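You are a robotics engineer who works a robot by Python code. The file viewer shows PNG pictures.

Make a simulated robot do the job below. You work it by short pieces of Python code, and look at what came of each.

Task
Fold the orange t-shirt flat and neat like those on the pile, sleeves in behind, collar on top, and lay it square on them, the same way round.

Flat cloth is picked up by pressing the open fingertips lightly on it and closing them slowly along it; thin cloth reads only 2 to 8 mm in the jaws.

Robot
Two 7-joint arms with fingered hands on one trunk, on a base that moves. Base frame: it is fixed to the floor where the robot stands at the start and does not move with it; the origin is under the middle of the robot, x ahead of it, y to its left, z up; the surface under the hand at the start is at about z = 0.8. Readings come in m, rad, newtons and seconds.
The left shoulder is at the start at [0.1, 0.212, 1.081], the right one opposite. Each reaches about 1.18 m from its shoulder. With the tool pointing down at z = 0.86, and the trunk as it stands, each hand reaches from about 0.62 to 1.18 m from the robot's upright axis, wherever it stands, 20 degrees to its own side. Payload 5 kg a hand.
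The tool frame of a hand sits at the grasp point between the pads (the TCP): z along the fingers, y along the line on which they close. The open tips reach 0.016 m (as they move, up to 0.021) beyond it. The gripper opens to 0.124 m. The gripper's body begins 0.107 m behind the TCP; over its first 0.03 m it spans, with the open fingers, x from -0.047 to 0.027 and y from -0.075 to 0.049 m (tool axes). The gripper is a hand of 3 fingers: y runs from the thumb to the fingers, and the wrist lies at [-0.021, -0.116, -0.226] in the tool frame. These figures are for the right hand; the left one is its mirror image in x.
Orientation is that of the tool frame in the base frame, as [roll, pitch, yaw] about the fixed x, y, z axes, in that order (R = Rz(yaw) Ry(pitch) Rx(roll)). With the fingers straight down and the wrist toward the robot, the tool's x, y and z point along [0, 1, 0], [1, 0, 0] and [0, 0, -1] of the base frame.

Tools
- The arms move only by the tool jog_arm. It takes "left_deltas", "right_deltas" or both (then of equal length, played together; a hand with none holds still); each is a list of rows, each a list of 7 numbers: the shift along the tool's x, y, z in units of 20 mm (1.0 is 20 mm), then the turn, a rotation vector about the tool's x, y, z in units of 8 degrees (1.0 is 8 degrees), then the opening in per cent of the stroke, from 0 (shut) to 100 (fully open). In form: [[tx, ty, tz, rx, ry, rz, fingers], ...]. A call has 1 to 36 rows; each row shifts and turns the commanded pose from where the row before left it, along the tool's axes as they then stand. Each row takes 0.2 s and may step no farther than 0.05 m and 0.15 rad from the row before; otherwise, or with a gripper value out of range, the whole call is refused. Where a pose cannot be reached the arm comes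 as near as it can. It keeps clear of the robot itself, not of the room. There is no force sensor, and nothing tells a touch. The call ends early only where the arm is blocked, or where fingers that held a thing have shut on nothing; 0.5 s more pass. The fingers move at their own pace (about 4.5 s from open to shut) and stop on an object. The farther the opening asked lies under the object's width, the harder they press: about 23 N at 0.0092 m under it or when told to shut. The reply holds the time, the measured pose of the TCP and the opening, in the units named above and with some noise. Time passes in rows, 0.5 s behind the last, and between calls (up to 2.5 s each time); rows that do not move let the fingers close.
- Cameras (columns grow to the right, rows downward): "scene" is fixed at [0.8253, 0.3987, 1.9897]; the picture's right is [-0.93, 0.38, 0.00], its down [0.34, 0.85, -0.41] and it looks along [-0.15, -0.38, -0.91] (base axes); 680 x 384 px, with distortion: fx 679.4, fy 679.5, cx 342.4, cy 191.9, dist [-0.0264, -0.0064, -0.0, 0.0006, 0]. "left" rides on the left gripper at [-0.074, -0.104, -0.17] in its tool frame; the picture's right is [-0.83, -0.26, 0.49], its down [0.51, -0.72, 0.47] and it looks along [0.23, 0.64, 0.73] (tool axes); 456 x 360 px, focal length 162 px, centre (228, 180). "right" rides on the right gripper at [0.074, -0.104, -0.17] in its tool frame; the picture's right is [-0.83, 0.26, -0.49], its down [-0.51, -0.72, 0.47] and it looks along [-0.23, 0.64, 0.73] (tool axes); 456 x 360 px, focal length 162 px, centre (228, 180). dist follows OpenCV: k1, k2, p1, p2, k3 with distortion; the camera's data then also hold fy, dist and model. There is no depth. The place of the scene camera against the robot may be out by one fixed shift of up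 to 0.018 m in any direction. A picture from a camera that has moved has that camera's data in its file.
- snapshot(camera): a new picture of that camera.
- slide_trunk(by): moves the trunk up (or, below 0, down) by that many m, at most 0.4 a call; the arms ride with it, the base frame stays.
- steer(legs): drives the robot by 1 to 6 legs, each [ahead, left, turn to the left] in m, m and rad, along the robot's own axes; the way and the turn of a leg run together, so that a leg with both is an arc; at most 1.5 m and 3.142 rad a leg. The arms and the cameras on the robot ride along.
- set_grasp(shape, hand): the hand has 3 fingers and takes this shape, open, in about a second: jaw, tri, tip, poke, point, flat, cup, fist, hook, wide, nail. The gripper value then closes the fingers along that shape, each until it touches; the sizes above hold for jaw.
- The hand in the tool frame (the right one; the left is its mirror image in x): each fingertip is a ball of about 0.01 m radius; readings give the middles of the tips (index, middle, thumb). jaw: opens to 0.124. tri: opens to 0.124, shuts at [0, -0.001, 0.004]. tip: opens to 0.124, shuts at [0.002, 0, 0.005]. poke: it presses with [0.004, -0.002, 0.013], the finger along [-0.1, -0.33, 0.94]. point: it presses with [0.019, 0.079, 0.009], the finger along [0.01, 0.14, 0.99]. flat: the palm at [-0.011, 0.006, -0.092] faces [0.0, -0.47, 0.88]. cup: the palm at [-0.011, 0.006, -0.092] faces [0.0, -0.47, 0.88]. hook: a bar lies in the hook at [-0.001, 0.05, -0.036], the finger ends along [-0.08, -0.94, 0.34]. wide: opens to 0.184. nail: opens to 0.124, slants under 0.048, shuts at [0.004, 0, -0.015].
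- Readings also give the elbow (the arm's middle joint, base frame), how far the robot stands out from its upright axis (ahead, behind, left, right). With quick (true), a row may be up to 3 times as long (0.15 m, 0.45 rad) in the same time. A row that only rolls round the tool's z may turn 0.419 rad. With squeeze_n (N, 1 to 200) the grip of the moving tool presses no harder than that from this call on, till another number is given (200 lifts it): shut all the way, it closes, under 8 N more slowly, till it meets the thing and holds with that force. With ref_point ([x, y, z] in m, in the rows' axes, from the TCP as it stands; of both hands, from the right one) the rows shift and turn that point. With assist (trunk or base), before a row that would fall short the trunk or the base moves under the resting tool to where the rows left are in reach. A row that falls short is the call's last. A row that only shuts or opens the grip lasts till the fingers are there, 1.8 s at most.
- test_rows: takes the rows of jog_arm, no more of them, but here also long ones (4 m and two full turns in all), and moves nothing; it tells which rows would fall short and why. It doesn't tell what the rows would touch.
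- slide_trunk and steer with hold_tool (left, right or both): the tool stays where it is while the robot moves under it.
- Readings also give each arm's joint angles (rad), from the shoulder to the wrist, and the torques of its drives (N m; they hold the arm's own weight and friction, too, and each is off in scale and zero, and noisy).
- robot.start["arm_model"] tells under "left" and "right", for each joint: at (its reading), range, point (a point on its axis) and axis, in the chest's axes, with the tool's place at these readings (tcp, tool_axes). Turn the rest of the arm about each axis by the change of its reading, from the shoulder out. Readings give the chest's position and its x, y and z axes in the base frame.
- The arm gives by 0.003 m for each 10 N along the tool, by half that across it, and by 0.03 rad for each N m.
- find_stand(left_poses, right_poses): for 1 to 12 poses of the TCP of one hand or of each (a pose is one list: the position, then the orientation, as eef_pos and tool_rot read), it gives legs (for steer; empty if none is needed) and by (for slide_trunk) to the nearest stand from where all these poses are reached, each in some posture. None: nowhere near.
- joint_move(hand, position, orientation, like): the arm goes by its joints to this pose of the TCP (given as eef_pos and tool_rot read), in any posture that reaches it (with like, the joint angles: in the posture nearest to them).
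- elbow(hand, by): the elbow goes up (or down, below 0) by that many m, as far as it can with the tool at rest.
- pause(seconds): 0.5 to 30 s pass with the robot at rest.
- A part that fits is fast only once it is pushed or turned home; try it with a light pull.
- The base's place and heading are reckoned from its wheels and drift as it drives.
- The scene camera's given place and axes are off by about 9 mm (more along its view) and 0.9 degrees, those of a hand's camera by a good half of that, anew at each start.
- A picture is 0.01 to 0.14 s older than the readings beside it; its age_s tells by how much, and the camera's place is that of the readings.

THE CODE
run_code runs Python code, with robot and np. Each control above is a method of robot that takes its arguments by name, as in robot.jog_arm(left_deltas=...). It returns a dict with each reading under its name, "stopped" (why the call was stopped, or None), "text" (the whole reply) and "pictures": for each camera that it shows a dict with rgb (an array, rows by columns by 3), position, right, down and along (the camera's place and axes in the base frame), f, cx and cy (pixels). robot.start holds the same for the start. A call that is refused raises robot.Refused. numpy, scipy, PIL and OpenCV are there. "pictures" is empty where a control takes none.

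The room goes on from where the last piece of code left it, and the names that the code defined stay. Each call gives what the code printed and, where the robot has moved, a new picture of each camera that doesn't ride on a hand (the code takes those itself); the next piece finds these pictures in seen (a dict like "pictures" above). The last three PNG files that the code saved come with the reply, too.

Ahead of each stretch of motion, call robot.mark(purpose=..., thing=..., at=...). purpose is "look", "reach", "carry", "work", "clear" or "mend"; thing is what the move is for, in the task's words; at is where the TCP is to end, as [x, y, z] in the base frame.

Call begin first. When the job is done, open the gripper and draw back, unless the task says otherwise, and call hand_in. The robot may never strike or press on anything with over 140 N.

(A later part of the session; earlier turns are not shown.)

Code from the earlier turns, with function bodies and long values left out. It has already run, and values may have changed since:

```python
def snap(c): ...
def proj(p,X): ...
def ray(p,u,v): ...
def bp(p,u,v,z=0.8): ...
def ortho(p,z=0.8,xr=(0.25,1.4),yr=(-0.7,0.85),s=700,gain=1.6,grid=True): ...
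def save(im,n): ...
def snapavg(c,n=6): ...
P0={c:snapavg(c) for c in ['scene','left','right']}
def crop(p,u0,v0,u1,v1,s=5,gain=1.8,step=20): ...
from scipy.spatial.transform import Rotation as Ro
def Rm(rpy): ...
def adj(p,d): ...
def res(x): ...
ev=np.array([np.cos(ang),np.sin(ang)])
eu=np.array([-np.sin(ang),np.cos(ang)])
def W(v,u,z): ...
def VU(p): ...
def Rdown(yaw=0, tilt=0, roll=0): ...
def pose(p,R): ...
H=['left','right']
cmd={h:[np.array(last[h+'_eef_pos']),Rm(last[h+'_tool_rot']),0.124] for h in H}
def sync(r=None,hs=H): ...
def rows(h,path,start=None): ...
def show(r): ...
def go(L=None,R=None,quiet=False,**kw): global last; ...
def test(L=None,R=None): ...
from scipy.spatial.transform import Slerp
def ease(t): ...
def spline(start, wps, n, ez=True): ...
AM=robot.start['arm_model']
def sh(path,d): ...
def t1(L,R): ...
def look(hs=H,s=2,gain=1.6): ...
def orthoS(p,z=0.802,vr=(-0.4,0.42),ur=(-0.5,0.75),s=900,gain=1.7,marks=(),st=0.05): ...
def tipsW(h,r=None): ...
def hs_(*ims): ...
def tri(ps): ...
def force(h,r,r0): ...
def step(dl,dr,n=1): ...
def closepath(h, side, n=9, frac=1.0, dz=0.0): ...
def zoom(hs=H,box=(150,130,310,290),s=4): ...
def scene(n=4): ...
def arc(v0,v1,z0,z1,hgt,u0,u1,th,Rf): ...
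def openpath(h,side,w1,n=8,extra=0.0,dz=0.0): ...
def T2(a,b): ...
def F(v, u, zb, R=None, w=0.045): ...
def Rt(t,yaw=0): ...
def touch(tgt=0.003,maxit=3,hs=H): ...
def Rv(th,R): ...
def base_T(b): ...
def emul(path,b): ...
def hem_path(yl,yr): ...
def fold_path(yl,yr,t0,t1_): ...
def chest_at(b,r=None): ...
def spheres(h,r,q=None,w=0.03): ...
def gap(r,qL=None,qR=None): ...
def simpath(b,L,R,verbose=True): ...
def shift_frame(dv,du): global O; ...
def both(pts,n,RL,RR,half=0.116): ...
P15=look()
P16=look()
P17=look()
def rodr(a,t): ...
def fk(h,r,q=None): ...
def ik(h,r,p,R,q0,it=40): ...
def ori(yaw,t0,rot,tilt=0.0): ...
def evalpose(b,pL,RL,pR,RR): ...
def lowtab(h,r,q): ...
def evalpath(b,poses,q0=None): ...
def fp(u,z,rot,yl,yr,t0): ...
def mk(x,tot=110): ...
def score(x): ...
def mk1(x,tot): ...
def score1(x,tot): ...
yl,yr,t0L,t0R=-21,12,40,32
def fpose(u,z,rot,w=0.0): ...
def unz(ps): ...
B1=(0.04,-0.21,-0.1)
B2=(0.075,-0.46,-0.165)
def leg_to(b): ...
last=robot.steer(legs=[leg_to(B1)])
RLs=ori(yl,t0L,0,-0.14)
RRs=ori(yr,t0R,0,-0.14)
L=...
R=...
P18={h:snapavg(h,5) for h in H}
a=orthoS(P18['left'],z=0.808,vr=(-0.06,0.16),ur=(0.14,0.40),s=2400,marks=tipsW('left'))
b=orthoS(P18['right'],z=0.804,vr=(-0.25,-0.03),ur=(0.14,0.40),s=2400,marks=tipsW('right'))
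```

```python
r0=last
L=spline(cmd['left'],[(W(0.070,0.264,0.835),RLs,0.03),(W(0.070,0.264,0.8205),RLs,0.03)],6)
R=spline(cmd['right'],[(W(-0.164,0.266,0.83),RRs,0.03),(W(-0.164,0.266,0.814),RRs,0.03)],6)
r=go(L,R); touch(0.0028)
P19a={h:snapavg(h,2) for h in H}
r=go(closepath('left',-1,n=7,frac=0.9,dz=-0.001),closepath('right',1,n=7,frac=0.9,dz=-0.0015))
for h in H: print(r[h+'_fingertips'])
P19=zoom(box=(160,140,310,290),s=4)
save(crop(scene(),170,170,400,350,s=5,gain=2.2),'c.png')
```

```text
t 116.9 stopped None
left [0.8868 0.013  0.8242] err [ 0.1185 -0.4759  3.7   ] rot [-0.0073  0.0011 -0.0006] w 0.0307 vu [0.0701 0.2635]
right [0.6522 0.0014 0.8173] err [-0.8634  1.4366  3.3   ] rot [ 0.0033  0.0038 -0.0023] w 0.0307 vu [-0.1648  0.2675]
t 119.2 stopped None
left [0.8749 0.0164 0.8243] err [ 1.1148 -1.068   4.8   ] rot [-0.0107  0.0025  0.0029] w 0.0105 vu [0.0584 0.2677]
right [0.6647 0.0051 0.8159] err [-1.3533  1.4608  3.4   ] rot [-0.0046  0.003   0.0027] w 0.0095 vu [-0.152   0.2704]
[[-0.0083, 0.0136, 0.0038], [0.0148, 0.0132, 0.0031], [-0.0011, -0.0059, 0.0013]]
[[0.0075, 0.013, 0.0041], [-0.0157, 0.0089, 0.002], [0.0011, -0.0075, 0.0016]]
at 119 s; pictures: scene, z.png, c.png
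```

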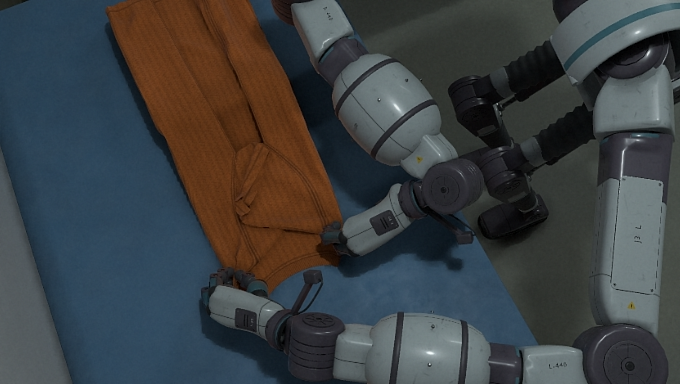

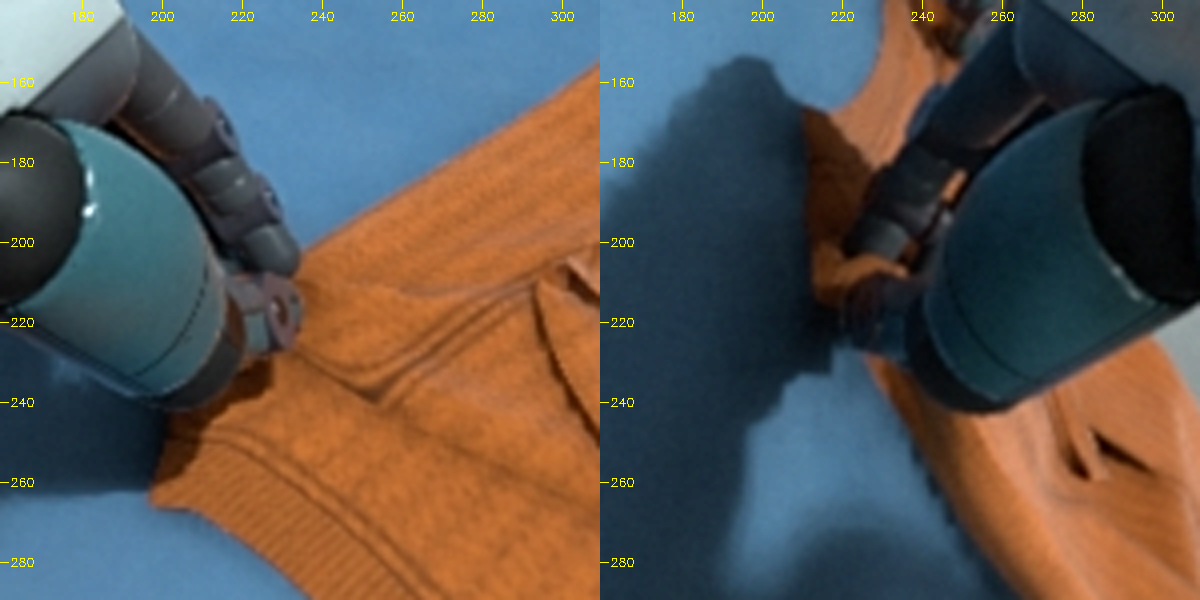

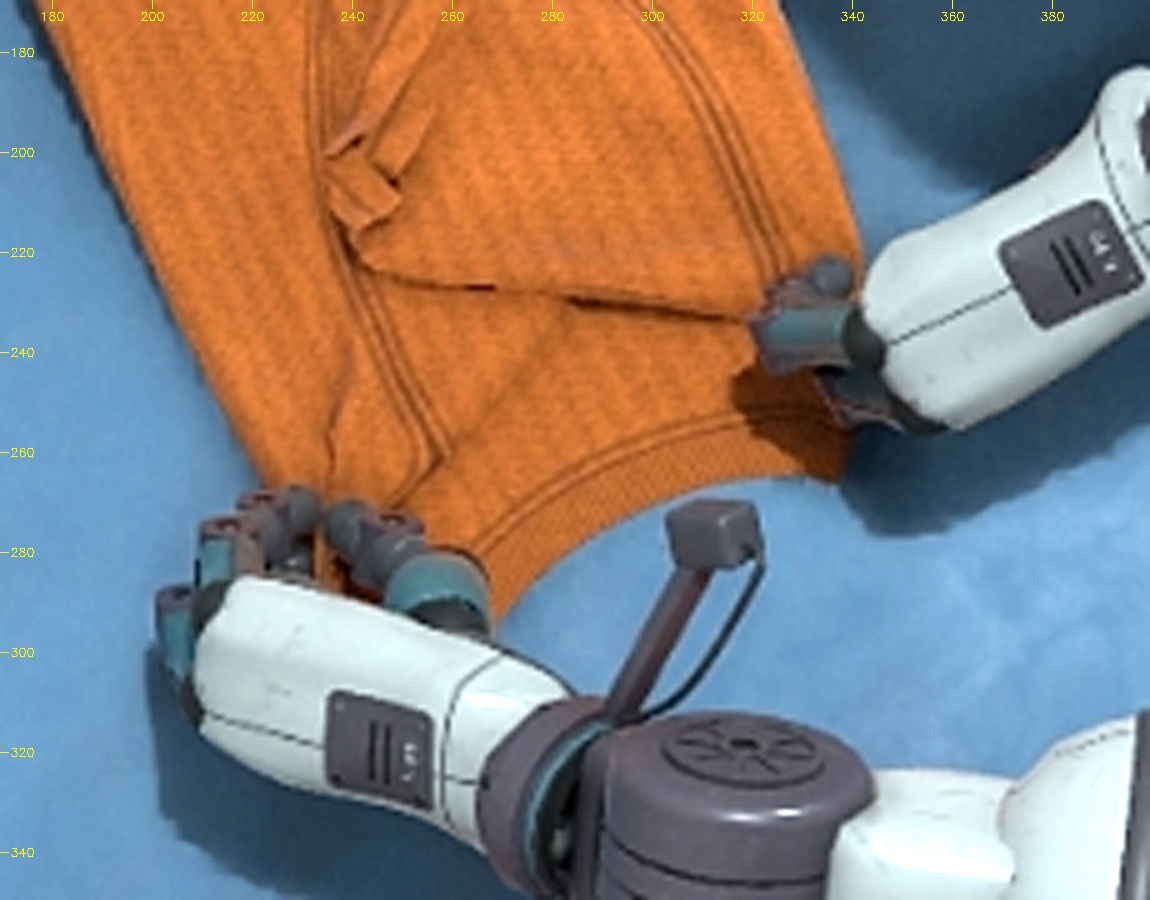

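```python
def fset(u,z,rot,tilt,half,vc=-0.046,duL=0.0):
    return (W(vc+half,u-0.002+duL,z+0.006),ori(yl,t0L,rot,tilt),0.0),(W(vc-half,u+0.001,z),ori(yr,t0R,rot,tilt),0.0)
wl,wr=unz([fset(0.262,0.84,3,-0.14,0.106),fset(0.24,0.88,14,-0.12,0.109),fset(0.19,0.965,35,-0.08,0.112),fset(0.14,1.052,54,-0.03,0.113),fset(0.09,1.13,70,0.0,0.113)])
L=spline(cmd['left'],wl,18); R=spline(cmd['right'],wr,18)
print(t1(L,R)); print(evalpath(last['robot x, y, heading'],[(l[0],l[1],r_[0],r_[1]) for l,r_ in zip(L[2::3],R[2::3])])[:3])
robot.mark(purpose='work',thing='orange t-shirt, fold the collar half over onto the pile',at=list(map(float,W(0.067,-0.354,0.9))))
r=go(L,R); print(gap(last)); P20=look()
save(crop(scene(),80,0,420,300,s=3,gain=2.2),'c.png')
```

```text
every row is in reach
(array([0.0002, 0.    , 0.    , 0.    , 0.0001, 0.    ]), array([0.0912, 0.1004, 0.1079, 0.1018, 0.0918, 0.0826]), array([0.8677, 0.9263, 0.9935, 1.0584, 1.0724, 1.0632]))
t 123.4 stopped None
left [ 0.8953 -0.1629  1.1348] err [-0.0523 -0.564  -1.2   ] rot [ 0.0008 -0.0005 -0.0005] w 0.0 vu [0.0669 0.0874]
right [ 0.6704 -0.1741  1.1294] err [ 0.7497  0.2205 -0.6   ] rot [-0.0019 -0.0005  0.0048] w 0.0025 vu [-0.1582  0.0912]
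((np.float64(0.07635751914403574), 4, 12), np.float64(1.1054099242801936), np.float64(0.984282255499523))
at 124 s; pictures: scene, left.png, right.png, c.png
```

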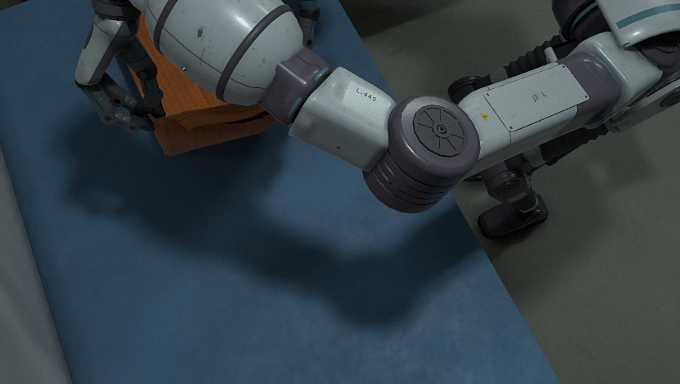

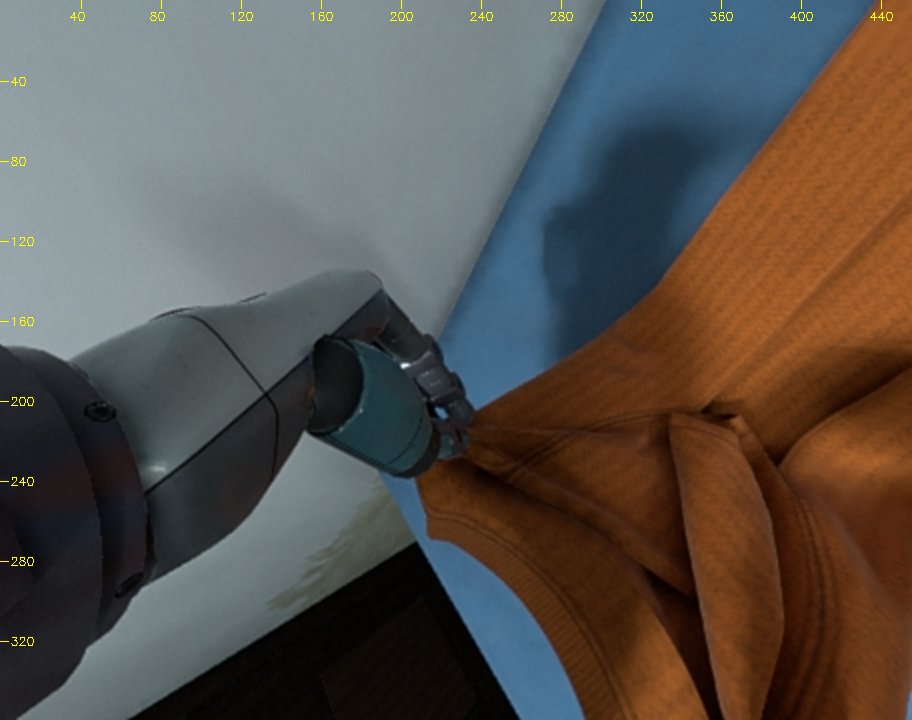

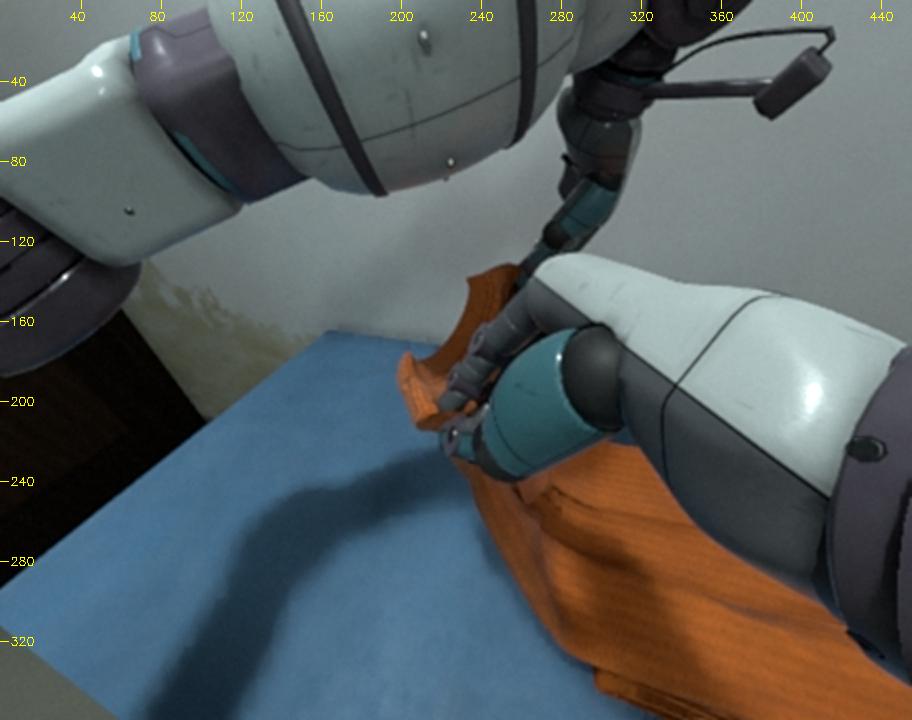

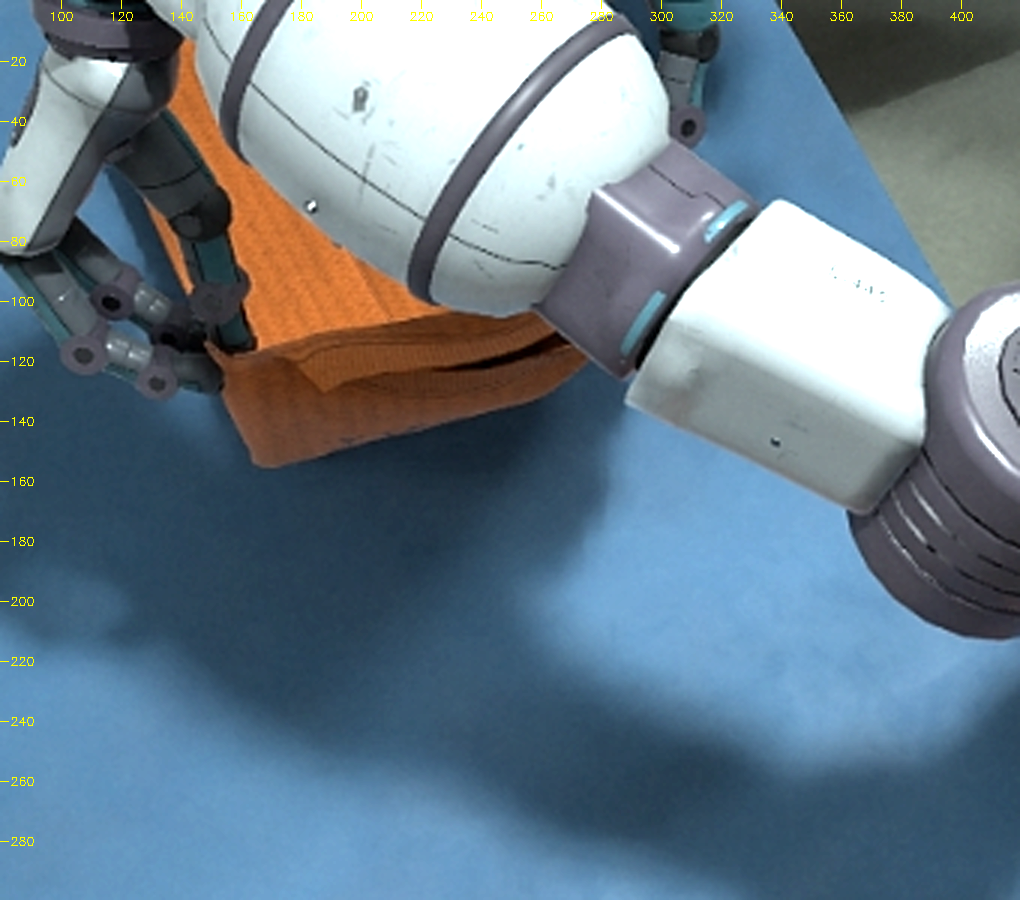

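```python
b0=np.array(last['robot x, y, heading']); q0=(last['left_joint angles'],last['right_joint angles'])
ps=[(cmd['left'][0],cmd['left'][1],cmd['right'][0],cmd['right'][1])]
for k in np.linspace(0,1,5):
    E,G,Lo,Q=evalpath(b0+(np.array(B2)-b0)*k,ps,q0); q0=Q[0]; print(E,G,Q[0][0].round(2),Q[0][1].round(2))
print(leg_to(B2)); print(last['left_fingertips'],last['right_fingertips'])
save(crop(P20['left'],190,150,456,360,s=4,gain=2.3),'a.png')
```

```text
[0.] [0.0823] [ 2.71  0.36 -1.76  1.25  1.48 -1.79  0.56] [ 2.07  0.63 -0.92  2.22  1.15 -1.28  1.46]
[0.] [0.0803] [ 2.74  0.51 -1.79  1.36  1.48 -1.79  0.54] [ 2.12  0.48 -0.99  2.19  1.06 -1.33  1.56]
[0.] [0.0743] [ 2.75  0.65 -1.77  1.45  1.44 -1.8   0.51] [ 2.15  0.33 -1.05  2.14  0.99 -1.36  1.64]
[0.] [0.0656] [ 2.75  0.78 -1.75  1.51  1.4  -1.82  0.45] [ 2.19  0.19 -1.1   2.08  0.92 -1.38  1.7 ]
[0.] [0.0545] [ 2.74  0.91 -1.72  1.56  1.35 -1.84  0.37] [ 2.22  0.04 -1.14  1.99  0.87 -1.39  1.75]
[0.06821744643498959, -0.24680457856751636, -0.06804781279664426]
[[-0.0095, 0.0086, 0.0048], [0.0146, 0.0089, 0.0049], [0.0014, -0.0072, 0.0031]] [[0.0092, 0.0126, 0.0064], [-0.0156, 0.0081, 0.0029], [0.0014, -0.0076, 0.0021]]
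at 124 s; pictures: a.png
```

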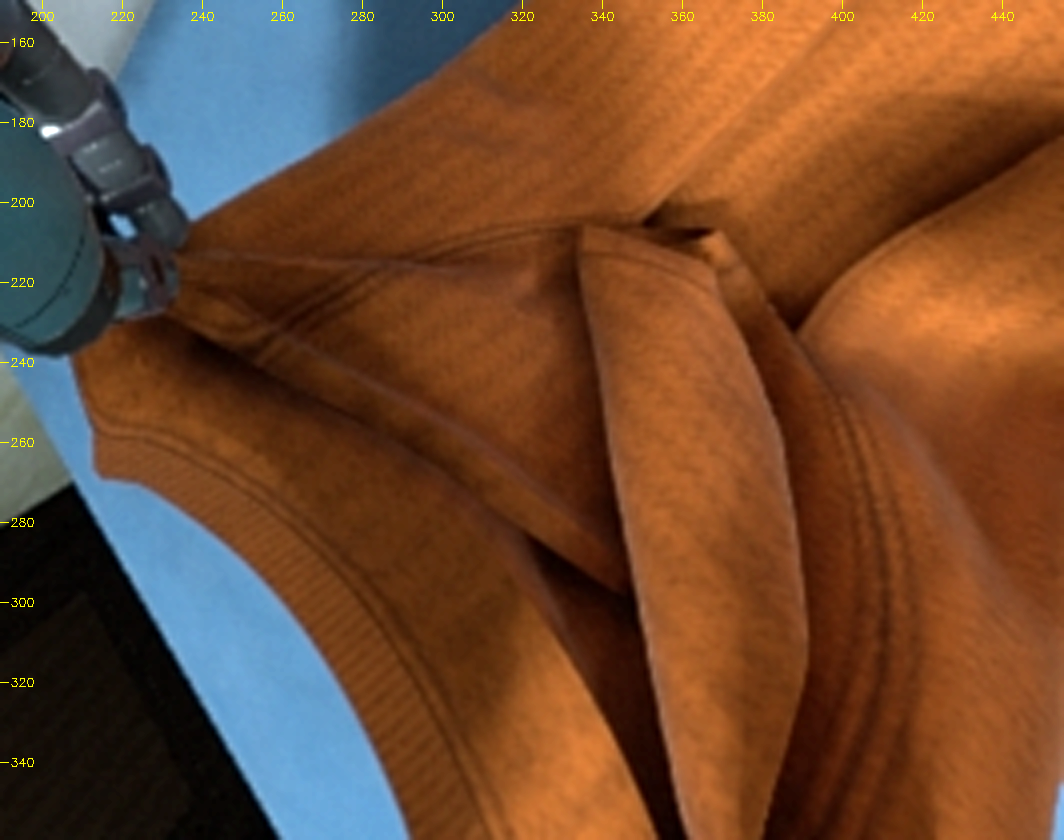

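```python
before={h:np.array(last[h+'_eef_pos']) for h in H}; s20=scene(4)
last=robot.steer(legs=[leg_to(B2)],hold_tool='both'); print(last['text']); 
for h in H: print(h,(np.array(last[h+'_eef_pos'])-before[h])*1000, VU(last[h+'_eef_pos']))
sync(); print(gap(last)); P21=look(); s21=scene(4)
save(hs_(crop(s20,60,20,320,180,s=2,gain=2.2),crop(s21,60,20,320,180,s=2,gain=2.2)),'c.png')
```

```text
time: 129.6
left_eef_pos: [0.8947, -0.1615, 1.1344]
left_tool_rot: [-2.758, -0.469, 1.324]
left_grip_width: 0.0
left_shape: jaw
left_fingertips: [[-0.0095, 0.0086, 0.0048], [0.0146, 0.0089, 0.0049], [0.0014, -0.0072, 0.0031]]
left_joint angles: [2.642, 0.92, -1.569, 1.562, 1.274, -1.902, 0.351]
left_joint torques: [37.14, -9.9, 15.77, -1.79, -0.25, 0.64, 0.21]
left_elbow: [0.553, 0.0401, 1.2109]
right_eef_pos: [0.6701, -0.1728, 1.1303]
right_tool_rot: [2.899, -0.642, 1.856]
right_grip_width: 0.0025
right_shape: jaw
right_fingertips: [[0.0092, 0.0126, 0.0064], [-0.0156, 0.0081, 0.0029], [0.0014, -0.0076, 0.0021]]
right_joint angles: [2.217, 0.035, -1.138, 1.983, 0.874, -1.389, 1.747]
right_joint torques: [31.89, 0.2, 16.61, -1.89, -1.3, 0.99, -0.24]
right_elbow: [0.6142, -0.7481, 1.096]
trunk travel left (down, up): [-0.266, 0.298]
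robot x, y, heading: [0.074, -0.458, -0.165]
stands out: [0.85, 0.3, 0.65, 0.29]
chest position: [0.1578, -0.4728, 1.0892]
chest axes: [[0.7919, -0.1321, -0.5962], [0.1644, 0.9864, -0.0002], [0.5881, -0.0978, 0.8028]]
left [-0.6  1.4 -0.4] [0.0664 0.0889]
right [-0.3  1.3  0.9] [-0.1585  0.0925]
((np.float64(0.047330550994107386), 4, 12), np.float64(1.0839526321320536), np.float64(1.0266638803888894))
at 130 s; pictures: scene, left.png, right.png, c.png
```

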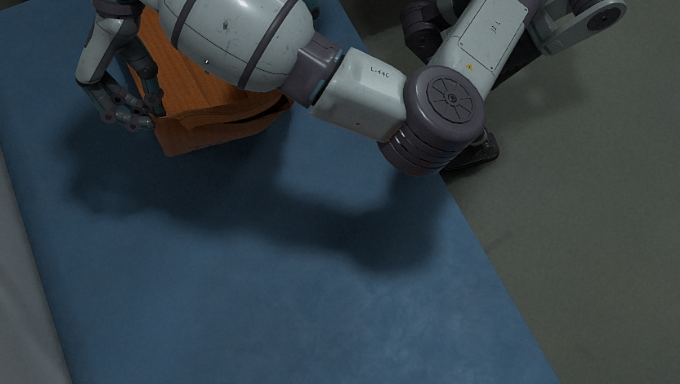

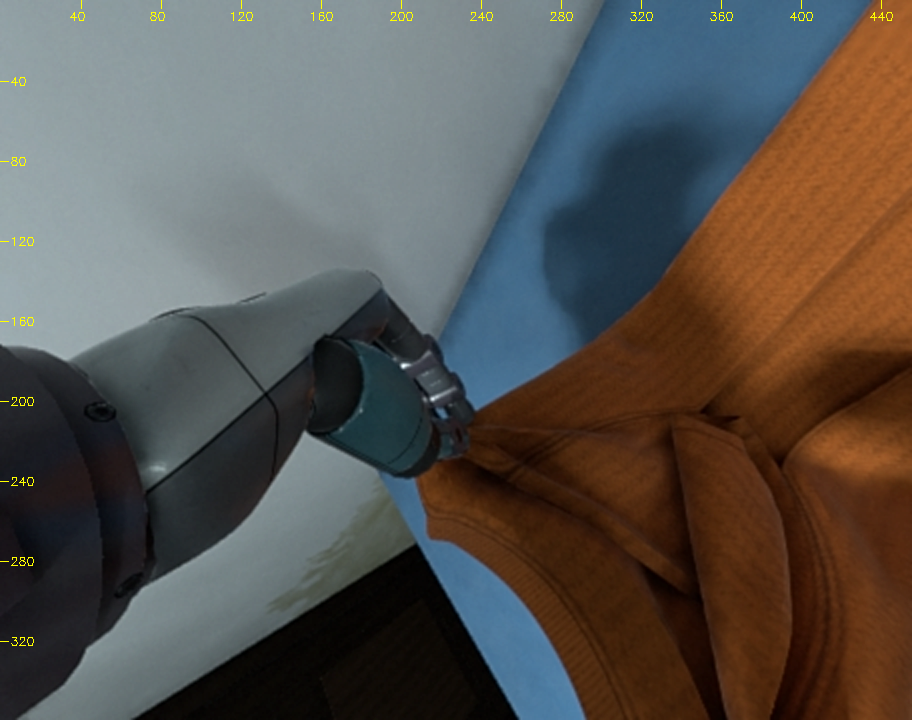

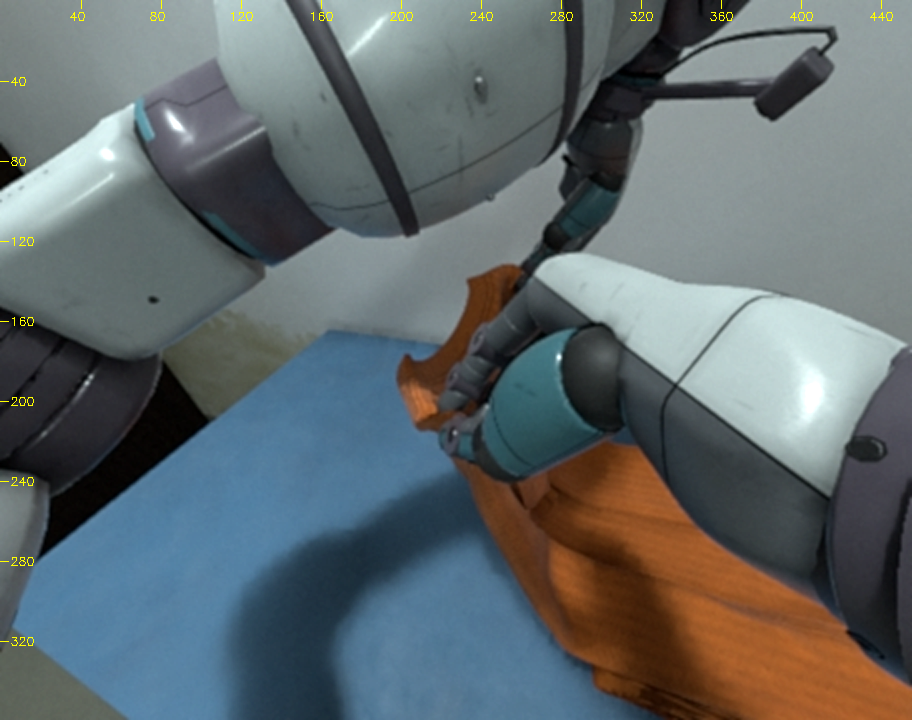

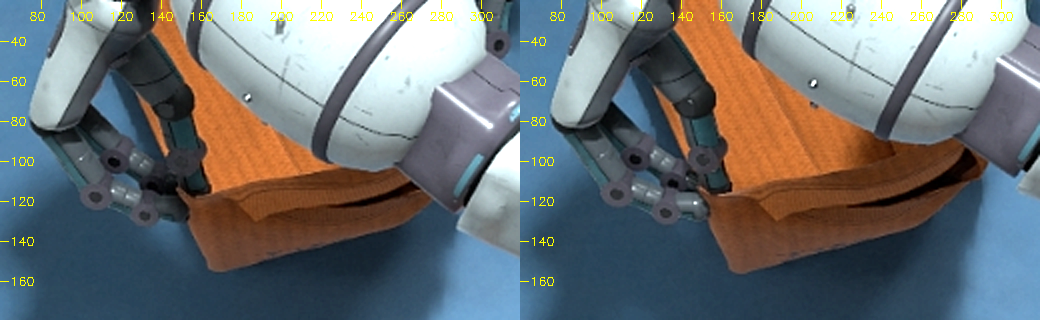

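```python
pts=[(0.06,1.146,75,.112),(-0.005,1.168,85,.111),(-0.08,1.152,95,.110),(-0.15,1.095,103,.110),(-0.215,1.03,108,.110),(-0.272,0.973,110,.111),(-0.308,0.936,111,.112),(-0.322,0.921,112,.112)]
L,R=unz([fset(u,z,rot,0.0,hf,vc=-0.045) for u,z,rot,hf in pts])
print(np.array(rows('left',L)).round(2))
a={'left_deltas':rows('left',L),'right_deltas':rows('right',R)}
print(robot.test_rows(**a)['text'])
L2,R2_=unz([fset(-0.34,0.902,114,0,0.115,vc=-0.045),fset(-0.37,0.902,114,0,0.13,vc=-0.045),fset(-0.39,0.95,105,0,0.15,vc=-0.045)])
print(t1(L+L2,R+R2_))
E,G,Lo,Q=evalpath(last['robot x, y, heading'],[(l[0],l[1],r_[0],r_[1]) for l,r_ in zip(L+L2,R+R2_)]); print(E.round(3),G.round(3),Lo.round(3))
rr=chest_at(last['robot x, y, heading'])
for q in Q[-4:]:
    print(q[0].round(2),q[1].round(2),'elbowR',fk('right',rr,q[1])[2][3].round(2),'wristR',fk('right',rr,q[1])[2][5].round(2),'camL',spheres('left',rr,q[0])[17][0].round(3))
```

```text
[[-0.9  -0.07 -1.53  0.2   0.58 -0.14  0.  ]
 [-2.06 -0.13 -2.74  0.34  1.17 -0.29  0.  ]
 [-3.17  0.36 -2.12  0.34  1.17 -0.29  0.  ]
 [-4.21  0.91 -1.34  0.27  0.93 -0.23  0.  ]
 [-4.25  0.87 -1.52  0.17  0.58 -0.14  0.  ]
 [-3.6   0.7  -1.66  0.07  0.23 -0.06  0.  ]
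 [-2.28  0.45 -1.12  0.03  0.12 -0.03  0.  ]
 [-0.91  0.16 -0.44  0.03  0.12 -0.03  0.  ]]
every row is in reach
left fingertips at the last pose, as now bent (base frame): [[0.927, -0.57, 0.914], [0.933, -0.562, 0.936], [0.916, -0.571, 0.929]]
right fingertips at the last pose, as now bent (base frame): [[0.711, -0.578, 0.931], [0.71, -0.585, 0.908], [0.691, -0.583, 0.92]]
every row is in reach
[0.    0.    0.    0.    0.    0.    0.    0.    0.    0.    0.045] [0.053 0.054 0.061 0.072 0.078 0.079 0.077 0.074 0.069 0.055 0.064] [1.017 0.973 0.997 0.974 0.94  0.915 0.881 0.865 0.838 0.842 0.933]
[ 2.49 -0.19 -2.31  0.89  1.43 -1.93  0.53] [ 1.58  1.11 -1.23  2.19  0.5   0.03  2.03] elbowR [ 0.27 -1.13  0.94] wristR [ 0.58 -0.81  0.91] camL [ 0.858 -0.775  0.94 ]
[ 2.41 -0.25 -2.3   0.77  1.36 -1.95  0.47] [ 1.51  1.13 -1.21  2.16  0.53  0.11  1.98] elbowR [ 0.26 -1.13  0.94] wristR [ 0.58 -0.83  0.89] camL [ 0.862 -0.793  0.915]
[ 2.3  -0.35 -2.25  0.48  1.23 -1.95  0.31] [ 1.56  1.21 -1.28  2.16  0.56  0.19  1.98] elbowR [ 0.23 -1.14  0.96] wristR [ 0.56 -0.86  0.89] camL [ 0.879 -0.822  0.915]
[ 2.31 -0.37 -2.18  0.22  1.24 -1.87  0.19] [ 2.07  1.32 -1.68  2.25  0.35  0.13  2.25] elbowR [ 0.21 -1.16  1.05] wristR [ 0.55 -0.88  0.97] camL [ 0.928 -0.8    0.996]
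at 130 s; pictures: scene
```

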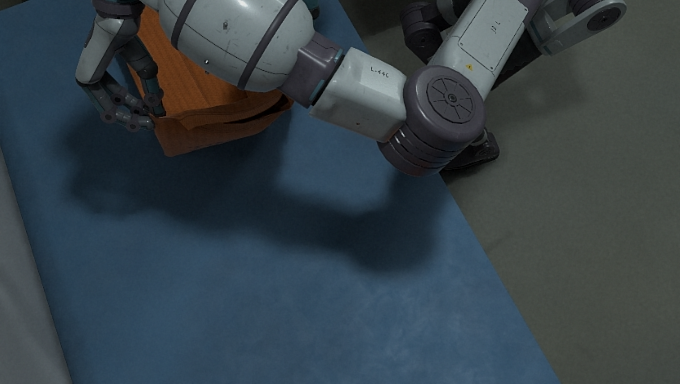

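```python
kw=dict(z=0.75,xr=(0.0,1.3),yr=(-1.6,-0.6),s=350,gain=1.8)
save(np.vstack([hs_(*[ortho(p,**kw) for p in (P0['right'],P15['right'],P16['right'],P17['right'])]),hs_(*[ortho(p,**kw) for p in (P15['left'],P16['left'],P21['right'],P21['left'])])]),'a.png')
save(crop(P0['right'],300,230,456,360,s=6,gain=2.0),'b.png')
print(tri([(P15['right'],(316,274)),(P16['right'],(335,250)),(P15['left'],(387,115)),(P0['right'],(336,261))]))
```

```text
[ 0.9273 -0.896   0.7852]
at 130 s; pictures: a.png, b.png
```

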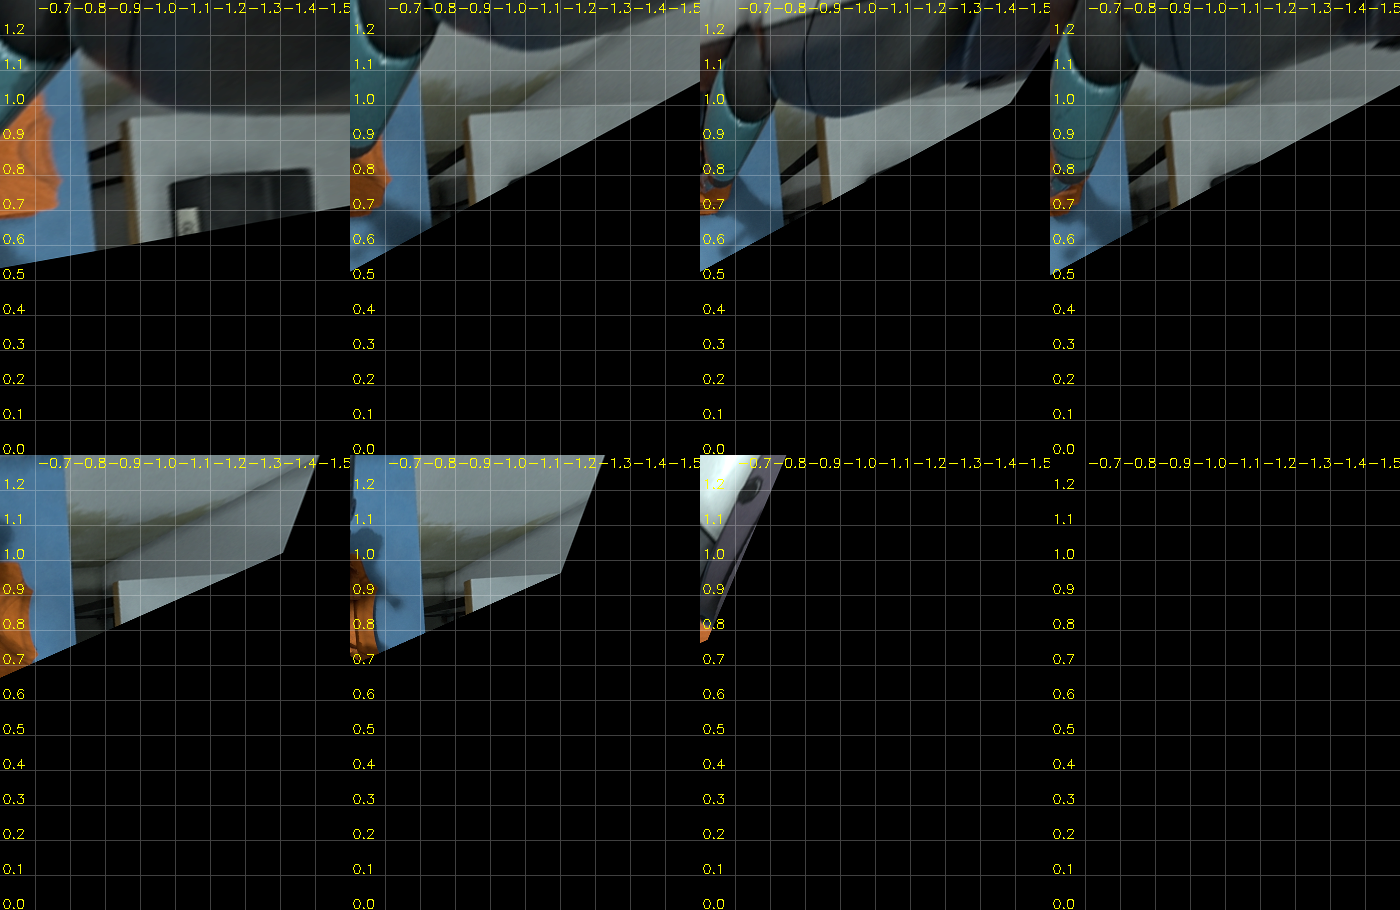

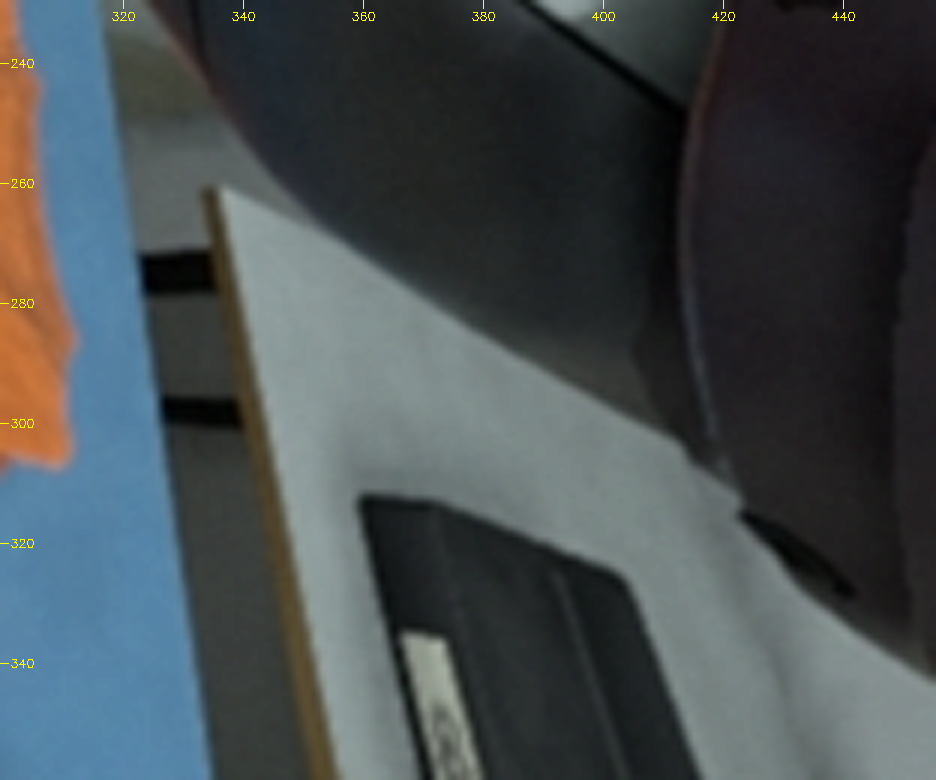

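```python
def track(h,path,q0,rr,sub=6):
    q=np.array(q0); out=[]; t,Rr=fk(h,rr,q)[:2]; prev=(t,Rr)
    for p,R,w in path:
        sl=Slerp([0,1],Ro.from_matrix([prev[1],R]))
        for k in range(1,sub+1):
            pp=prev[0]+(p-prev[0])*k/sub; RR=sl(k/sub).as_matrix()
            for it in range(3):
                t,Rr,pts,axs,J=fk(h,rr,q); Jf=np.vstack([J,0.3*axs.T]); e=np.r_[pp-t,0.3*Ro.from_matrix(RR@Rr.T).as_rotvec()]
                q=q+Jf.T@np.linalg.solve(Jf@Jf.T+1e-5*np.eye(6),e)
        prev=(p,R); out.append(q.copy())
    return out
for rotR in (112,102,95):
    Rp=[fset(u,z,70+(rot-70)*(rotR-70)/42,0.0,hf,vc=-0.045)[1] for u,z,rot,hf in pts+[(-0.34,0.902,112,0.115)]]
    Qs=track('right',Rp,last['right_joint angles'],rr); print(rotR)
    for q in Qs[2::2]: P_=fk('right',rr,q)[2]; print('  ',q.round(2),'elbow',P_[3].round(2),'wrist',P_[5].round(2))
Qs=track('left',L+L2[:1],last['left_joint angles'],rr)
for q in Qs[0::2]: P_=fk('left',rr,q)[2]; print('L ',q.round(2),'elbow',P_[3].round(2),'wrist',P_[5].round(2))
```

```text
112
   [ 1.89  0.43 -0.9   2.25  0.85 -1.07  1.79] elbow [ 0.54 -0.93  0.96] wrist [ 0.56 -0.56  1.21]
   [ 1.47  0.78 -0.82  2.31  0.89 -0.56  1.63] elbow [ 0.36 -1.05  0.85] wrist [ 0.57 -0.7   1.04]
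   [ 1.51  1.08 -1.12  2.22  1.23 -0.07  1.29] elbow [ 0.27 -1.12  0.93] wrist [ 0.58 -0.8   0.93]
   [ 1.82  1.16 -1.56  2.17  1.13  0.18  1.43] elbow [ 0.27 -1.14  0.99] wrist [ 0.58 -0.83  0.9 ]
102
   [ 1.96  0.42 -0.92  2.23  0.91 -1.14  1.73] elbow [ 0.54 -0.92  0.99] wrist [ 0.56 -0.55  1.23]
   [ 1.56  0.79 -0.84  2.32  0.95 -0.7   1.55] elbow [ 0.38 -1.05  0.88] wrist [ 0.57 -0.7   1.07]
   [ 1.44  1.04 -0.94  2.24  1.23 -0.32  1.21] elbow [ 0.28 -1.11  0.91] wrist [ 0.58 -0.79  0.97]
   [ 1.45  1.12 -1.04  2.2   1.55 -0.19  0.86] elbow [ 0.25 -1.13  0.93] wrist [ 0.58 -0.83  0.93]
95
   [ 2.    0.41 -0.93  2.21  0.95 -1.19  1.7 ] elbow [ 0.55 -0.92  1.01] wrist [ 0.56 -0.55  1.24]
   [ 1.63  0.78 -0.86  2.32  0.98 -0.8   1.51] elbow [ 0.4  -1.05  0.9 ] wrist [ 0.57 -0.69  1.1 ]
   [ 1.46  1.03 -0.91  2.26  1.19 -0.46  1.2 ] elbow [ 0.29 -1.11  0.91] wrist [ 0.58 -0.79  1.  ]
   [ 1.43  1.1  -0.96  2.22  1.35 -0.34  1.  ] elbow [ 0.26 -1.12  0.92] wrist [ 0.58 -0.82  0.96]
L  [ 2.66  0.83 -1.59  1.53  1.24 -1.96  0.36] elbow [0.57 0.01 1.23] wrist [ 0.85 -0.3   1.38]
L  [ 2.67  0.49 -1.73  1.41  1.14 -2.13  0.38] elbow [ 0.63 -0.14  1.27] wrist [ 0.87 -0.51  1.34]
L  [ 2.5   0.18 -1.85  1.24  1.06 -2.17  0.46] elbow [ 0.67 -0.29  1.21] wrist [ 0.88 -0.68  1.17]
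L  [ 2.36 -0.05 -1.91  0.96  1.02 -2.12  0.47] elbow [ 0.66 -0.4   1.14] wrist [ 0.89 -0.78  1.06]
L  [ 2.29 -0.17 -1.97  0.77  0.98 -2.09  0.41] elbow [ 0.65 -0.46  1.1 ] wrist [ 0.89 -0.82  1.02]
at 130 s; pictures: none, as the robot has not moved
```

```python
def swivel(h,rr,q,dz):
    q=np.array(q); t0,R0_,P_,_,_=fk(h,rr,q); z0=P_[3][2]
    for it in range(400):
        t,Rr,P_,axs,J=fk(h,rr,q); Jf=np.vstack([J,0.3*axs.T]); e=np.r_[t0-t,0.3*Ro.from_matrix(R0_@Rr.T).as_rotvec()]
        n=np.linalg.svd(Jf)[2][-1]; ze=np.r_[np.cross(axs[:3],P_[3]-P_[:3])[:,2],0,0,0,0]; s=ze@n; err=z0+dz-P_[3][2]
        if abs(err)<1e-3 and np.linalg.norm(e)<1e-4: break
        q=q+np.linalg.pinv(Jf)@e+n*np.clip(err/s,-0.02,0.02)
    return q
def margin(h,q): rg=np.array(AM[h]['range']); m=np.minimum(q-rg[:,0],rg[:,1]-q); return round(m.min(),2),int(m.argmin())+1
Lfull=L+L2[:1]; Rfull=R+R2_[:1]
TR={}
for h,path,dzs in (('right',Rfull,(0.08,0.14,0.2,0.26)),('left',Lfull,(0.05,0.1,0.15,0.2))):
    for dz in dzs:
        q=swivel(h,rr,last[h+'_joint angles'],dz); Qs=[q]+track(h,path,q,rr); TR[h,dz]=Qs
        print(h,dz,'start',q.round(2),'margins',[margin(h,x) for x in Qs[::2]+Qs[-1:]],'maxstep',np.abs(np.diff(Qs,axis=0)).max().round(2))
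        print('    elbow',[fk(h,rr,x)[2][3].round(2).tolist() for x in Qs[::2]+Qs[-1:]],'j6',[round(x[5],2) for x in Qs[::2]])
for dl_ in (0.05,0.1,0.15):
    for dr_ in (0.14,0.2): print(dl_,dr_,[round(gap(rr,a,b)[0][0],3) for a,b in zip(TR['left',dl_],TR['right',dr_])])
```

```text
right 0.08 start [ 2.4   0.1  -1.29  1.98  0.96 -1.23  1.88] margins [(np.float64(0.5), 2), (np.float64(0.37), 4), (np.float64(0.2), 4), (np.float64(0.25), 4), (np.float64(0.32), 4), (np.float64(0.35), 4)] maxstep 0.26
    elbow [[0.6, -0.78, 1.18], [0.57, -0.89, 1.11], [0.45, -1.03, 0.97], [0.31, -1.11, 0.93], [0.27, -1.13, 0.95], [0.26, -1.13, 0.95]] j6 [np.float64(-1.23), np.float64(-1.07), np.float64(-0.68), np.float64(-0.19), np.float64(0.04)]
right 0.14 start [ 2.53  0.13 -1.41  1.98  1.01 -1.1   1.97] margins [(np.float64(0.43), 1), (np.float64(0.37), 4), (np.float64(0.2), 4), (np.float64(0.25), 4), (np.float64(0.32), 4), (np.float64(0.35), 4)] maxstep 0.23
    elbow [[0.58, -0.79, 1.24], [0.55, -0.91, 1.17], [0.45, -1.05, 1.02], [0.31, -1.11, 0.95], [0.27, -1.13, 0.94], [0.25, -1.13, 0.93]] j6 [np.float64(-1.1), np.float64(-0.95), np.float64(-0.6), np.float64(-0.16), np.float64(0.03)]
right 0.2 start [ 2.68  0.15 -1.54  1.98  1.05 -0.96  2.06] margins [(np.float64(0.29), 1), (np.float64(0.37), 4), (np.float64(0.2), 4), (np.float64(0.25), 4), (np.float64(0.32), 4), (np.float64(0.35), 4)] maxstep 0.24
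    elbow [[0.55, -0.79, 1.3], [0.53, -0.91, 1.23], [0.44, -1.06, 1.06], [0.31, -1.12, 0.97], [0.27, -1.13, 0.94], [0.25, -1.13, 0.92]] j6 [np.float64(-0.96), np.float64(-0.83), np.float64(-0.54), np.float64(-0.14), np.float64(0.03)]
right 0.26 start [ 2.84  0.14 -1.68  1.98  1.09 -0.82  2.16] margins [(np.float64(0.13), 1), (np.float64(0.26), 1), (np.float64(0.2), 4), (np.float64(0.25), 4), (np.float64(0.32), 4), (np.float64(0.35), 4)] maxstep 0.26
    elbow [[0.52, -0.78, 1.36], [0.5, -0.91, 1.29], [0.44, -1.06, 1.1], [0.32, -1.12, 0.98], [0.27, -1.12, 0.94], [0.25, -1.12, 0.92]] j6 [np.float64(-0.82), np.float64(-0.71), np.float64(-0.49), np.float64(-0.14), np.float64(0.03)]
left 0.05 start [ 2.84  0.9  -1.86  1.56  1.41 -1.77  0.38] margins [(np.float64(0.13), 1), (np.float64(0.08), 6), (np.float64(-0.03), 6), (np.float64(-0.03), 6), (np.float64(-0.02), 6), (np.float64(-0.01), 6)] maxstep 0.18
    elbow [[0.53, 0.04, 1.26], [0.58, -0.07, 1.31], [0.63, -0.23, 1.29], [0.66, -0.37, 1.21], [0.65, -0.44, 1.16], [0.64, -0.47, 1.13]] j6 [np.float64(-1.77), np.float64(-1.92), np.float64(-2.03), np.float64(-2.04), np.float64(-2.02)]
left 0.1 start [ 3.02  0.85 -2.14  1.56  1.54 -1.63  0.4 ] margins [(np.float64(-0.06), 1), (np.float64(-0.04), 1), (np.float64(0.12), 6), (np.float64(0.08), 6), (np.float64(0.08), 6), (np.float64(0.07), 6)] maxstep 0.19
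    elbow [[0.51, 0.03, 1.31], [0.55, -0.09, 1.36], [0.61, -0.26, 1.34], [0.64, -0.4, 1.24], [0.64, -0.46, 1.18], [0.63, -0.49, 1.15]] j6 [np.float64(-1.63), np.float64(-1.78), np.float64(-1.89), np.float64(-1.92), np.float64(-1.93)]
left 0.15 start [ 3.17  0.76 -2.4   1.56  1.68 -1.49  0.39] margins [(np.float64(-0.21), 1), (np.float64(-0.16), 1), (np.float64(0.03), 1), (np.float64(0.11), 3), (np.float64(0.08), 3), (np.float64(0.05), 3)] maxstep 0.19
    elbow [[0.49, 0.0, 1.36], [0.52, -0.12, 1.41], [0.58, -0.29, 1.38], [0.62, -0.43, 1.27], [0.62, -0.48, 1.2], [0.62, -0.5, 1.17]] j6 [np.float64(-1.49), np.float64(-1.63), np.float64(-1.75), np.float64(-1.81), np.float64(-1.84)]
left 0.2 start [ 3.29  0.64 -2.64  1.56  1.84 -1.33  0.36] margins [(np.float64(-0.32), 1), (np.float64(-0.26), 1), (np.float64(-0.05), 1), (np.float64(-0.07), 3), (np.float64(-0.1), 3), (np.float64(-0.13), 3)] maxstep 0.18
    elbow [[0.46, -0.03, 1.41], [0.5, -0.16, 1.45], [0.55, -0.33, 1.4], [0.59, -0.46, 1.29], [0.6, -0.51, 1.22], [0.6, -0.53, 1.18]] j6 [np.float64(-1.33), np.float64(-1.47), np.float64(-1.6), np.float64(-1.69), np.float64(-1.74)]
0.05 0.14 [np.float64(0.056), np.float64(0.057), np.float64(0.055), np.float64(0.057), np.float64(0.064), np.float64(0.069), np.float64(0.071), np.float64(0.071), np.float64(0.069), np.float64(0.066)]
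0.05 0.2 [np.float64(0.056), np.float64(0.057), np.float64(0.055), np.float64(0.057), np.float64(0.064), np.float64(0.069), np.float64(0.071), np.float64(0.071), np.float64(0.069), np.float64(0.066)]
0.1 0.14 [np.float64(0.065), np.float64(0.066), np.float64(0.064), np.float64(0.065), np.float64(0.072), np.float64(0.076), np.float64(0.078), np.float64(0.076), np.float64(0.074), np.float64(0.07)]
0.1 0.2 [np.float64(0.065), np.float64(0.066), np.float64(0.064), np.float64(0.065), np.float64(0.072), np.float64(0.076), np.float64(0.078), np.float64(0.076), np.float64(0.074), np.float64(0.07)]
0.15 0.14 [np.float64(0.074), np.float64(0.075), np.float64(0.071), np.float64(0.072), np.float64(0.078), np.float64(0.081), np.float64(0.082), np.float64(0.08), np.float64(0.077), np.float64(0.073)]
0.15 0.2 [np.float64(0.074), np.float64(0.075), np.float64(0.071), np.float64(0.072), np.float64(0.078), np.float64(0.081), np.float64(0.082), np.float64(0.08), np.float64(0.077), np.float64(0.073)]
at 130 s; pictures: none, as the robot has not moved
```

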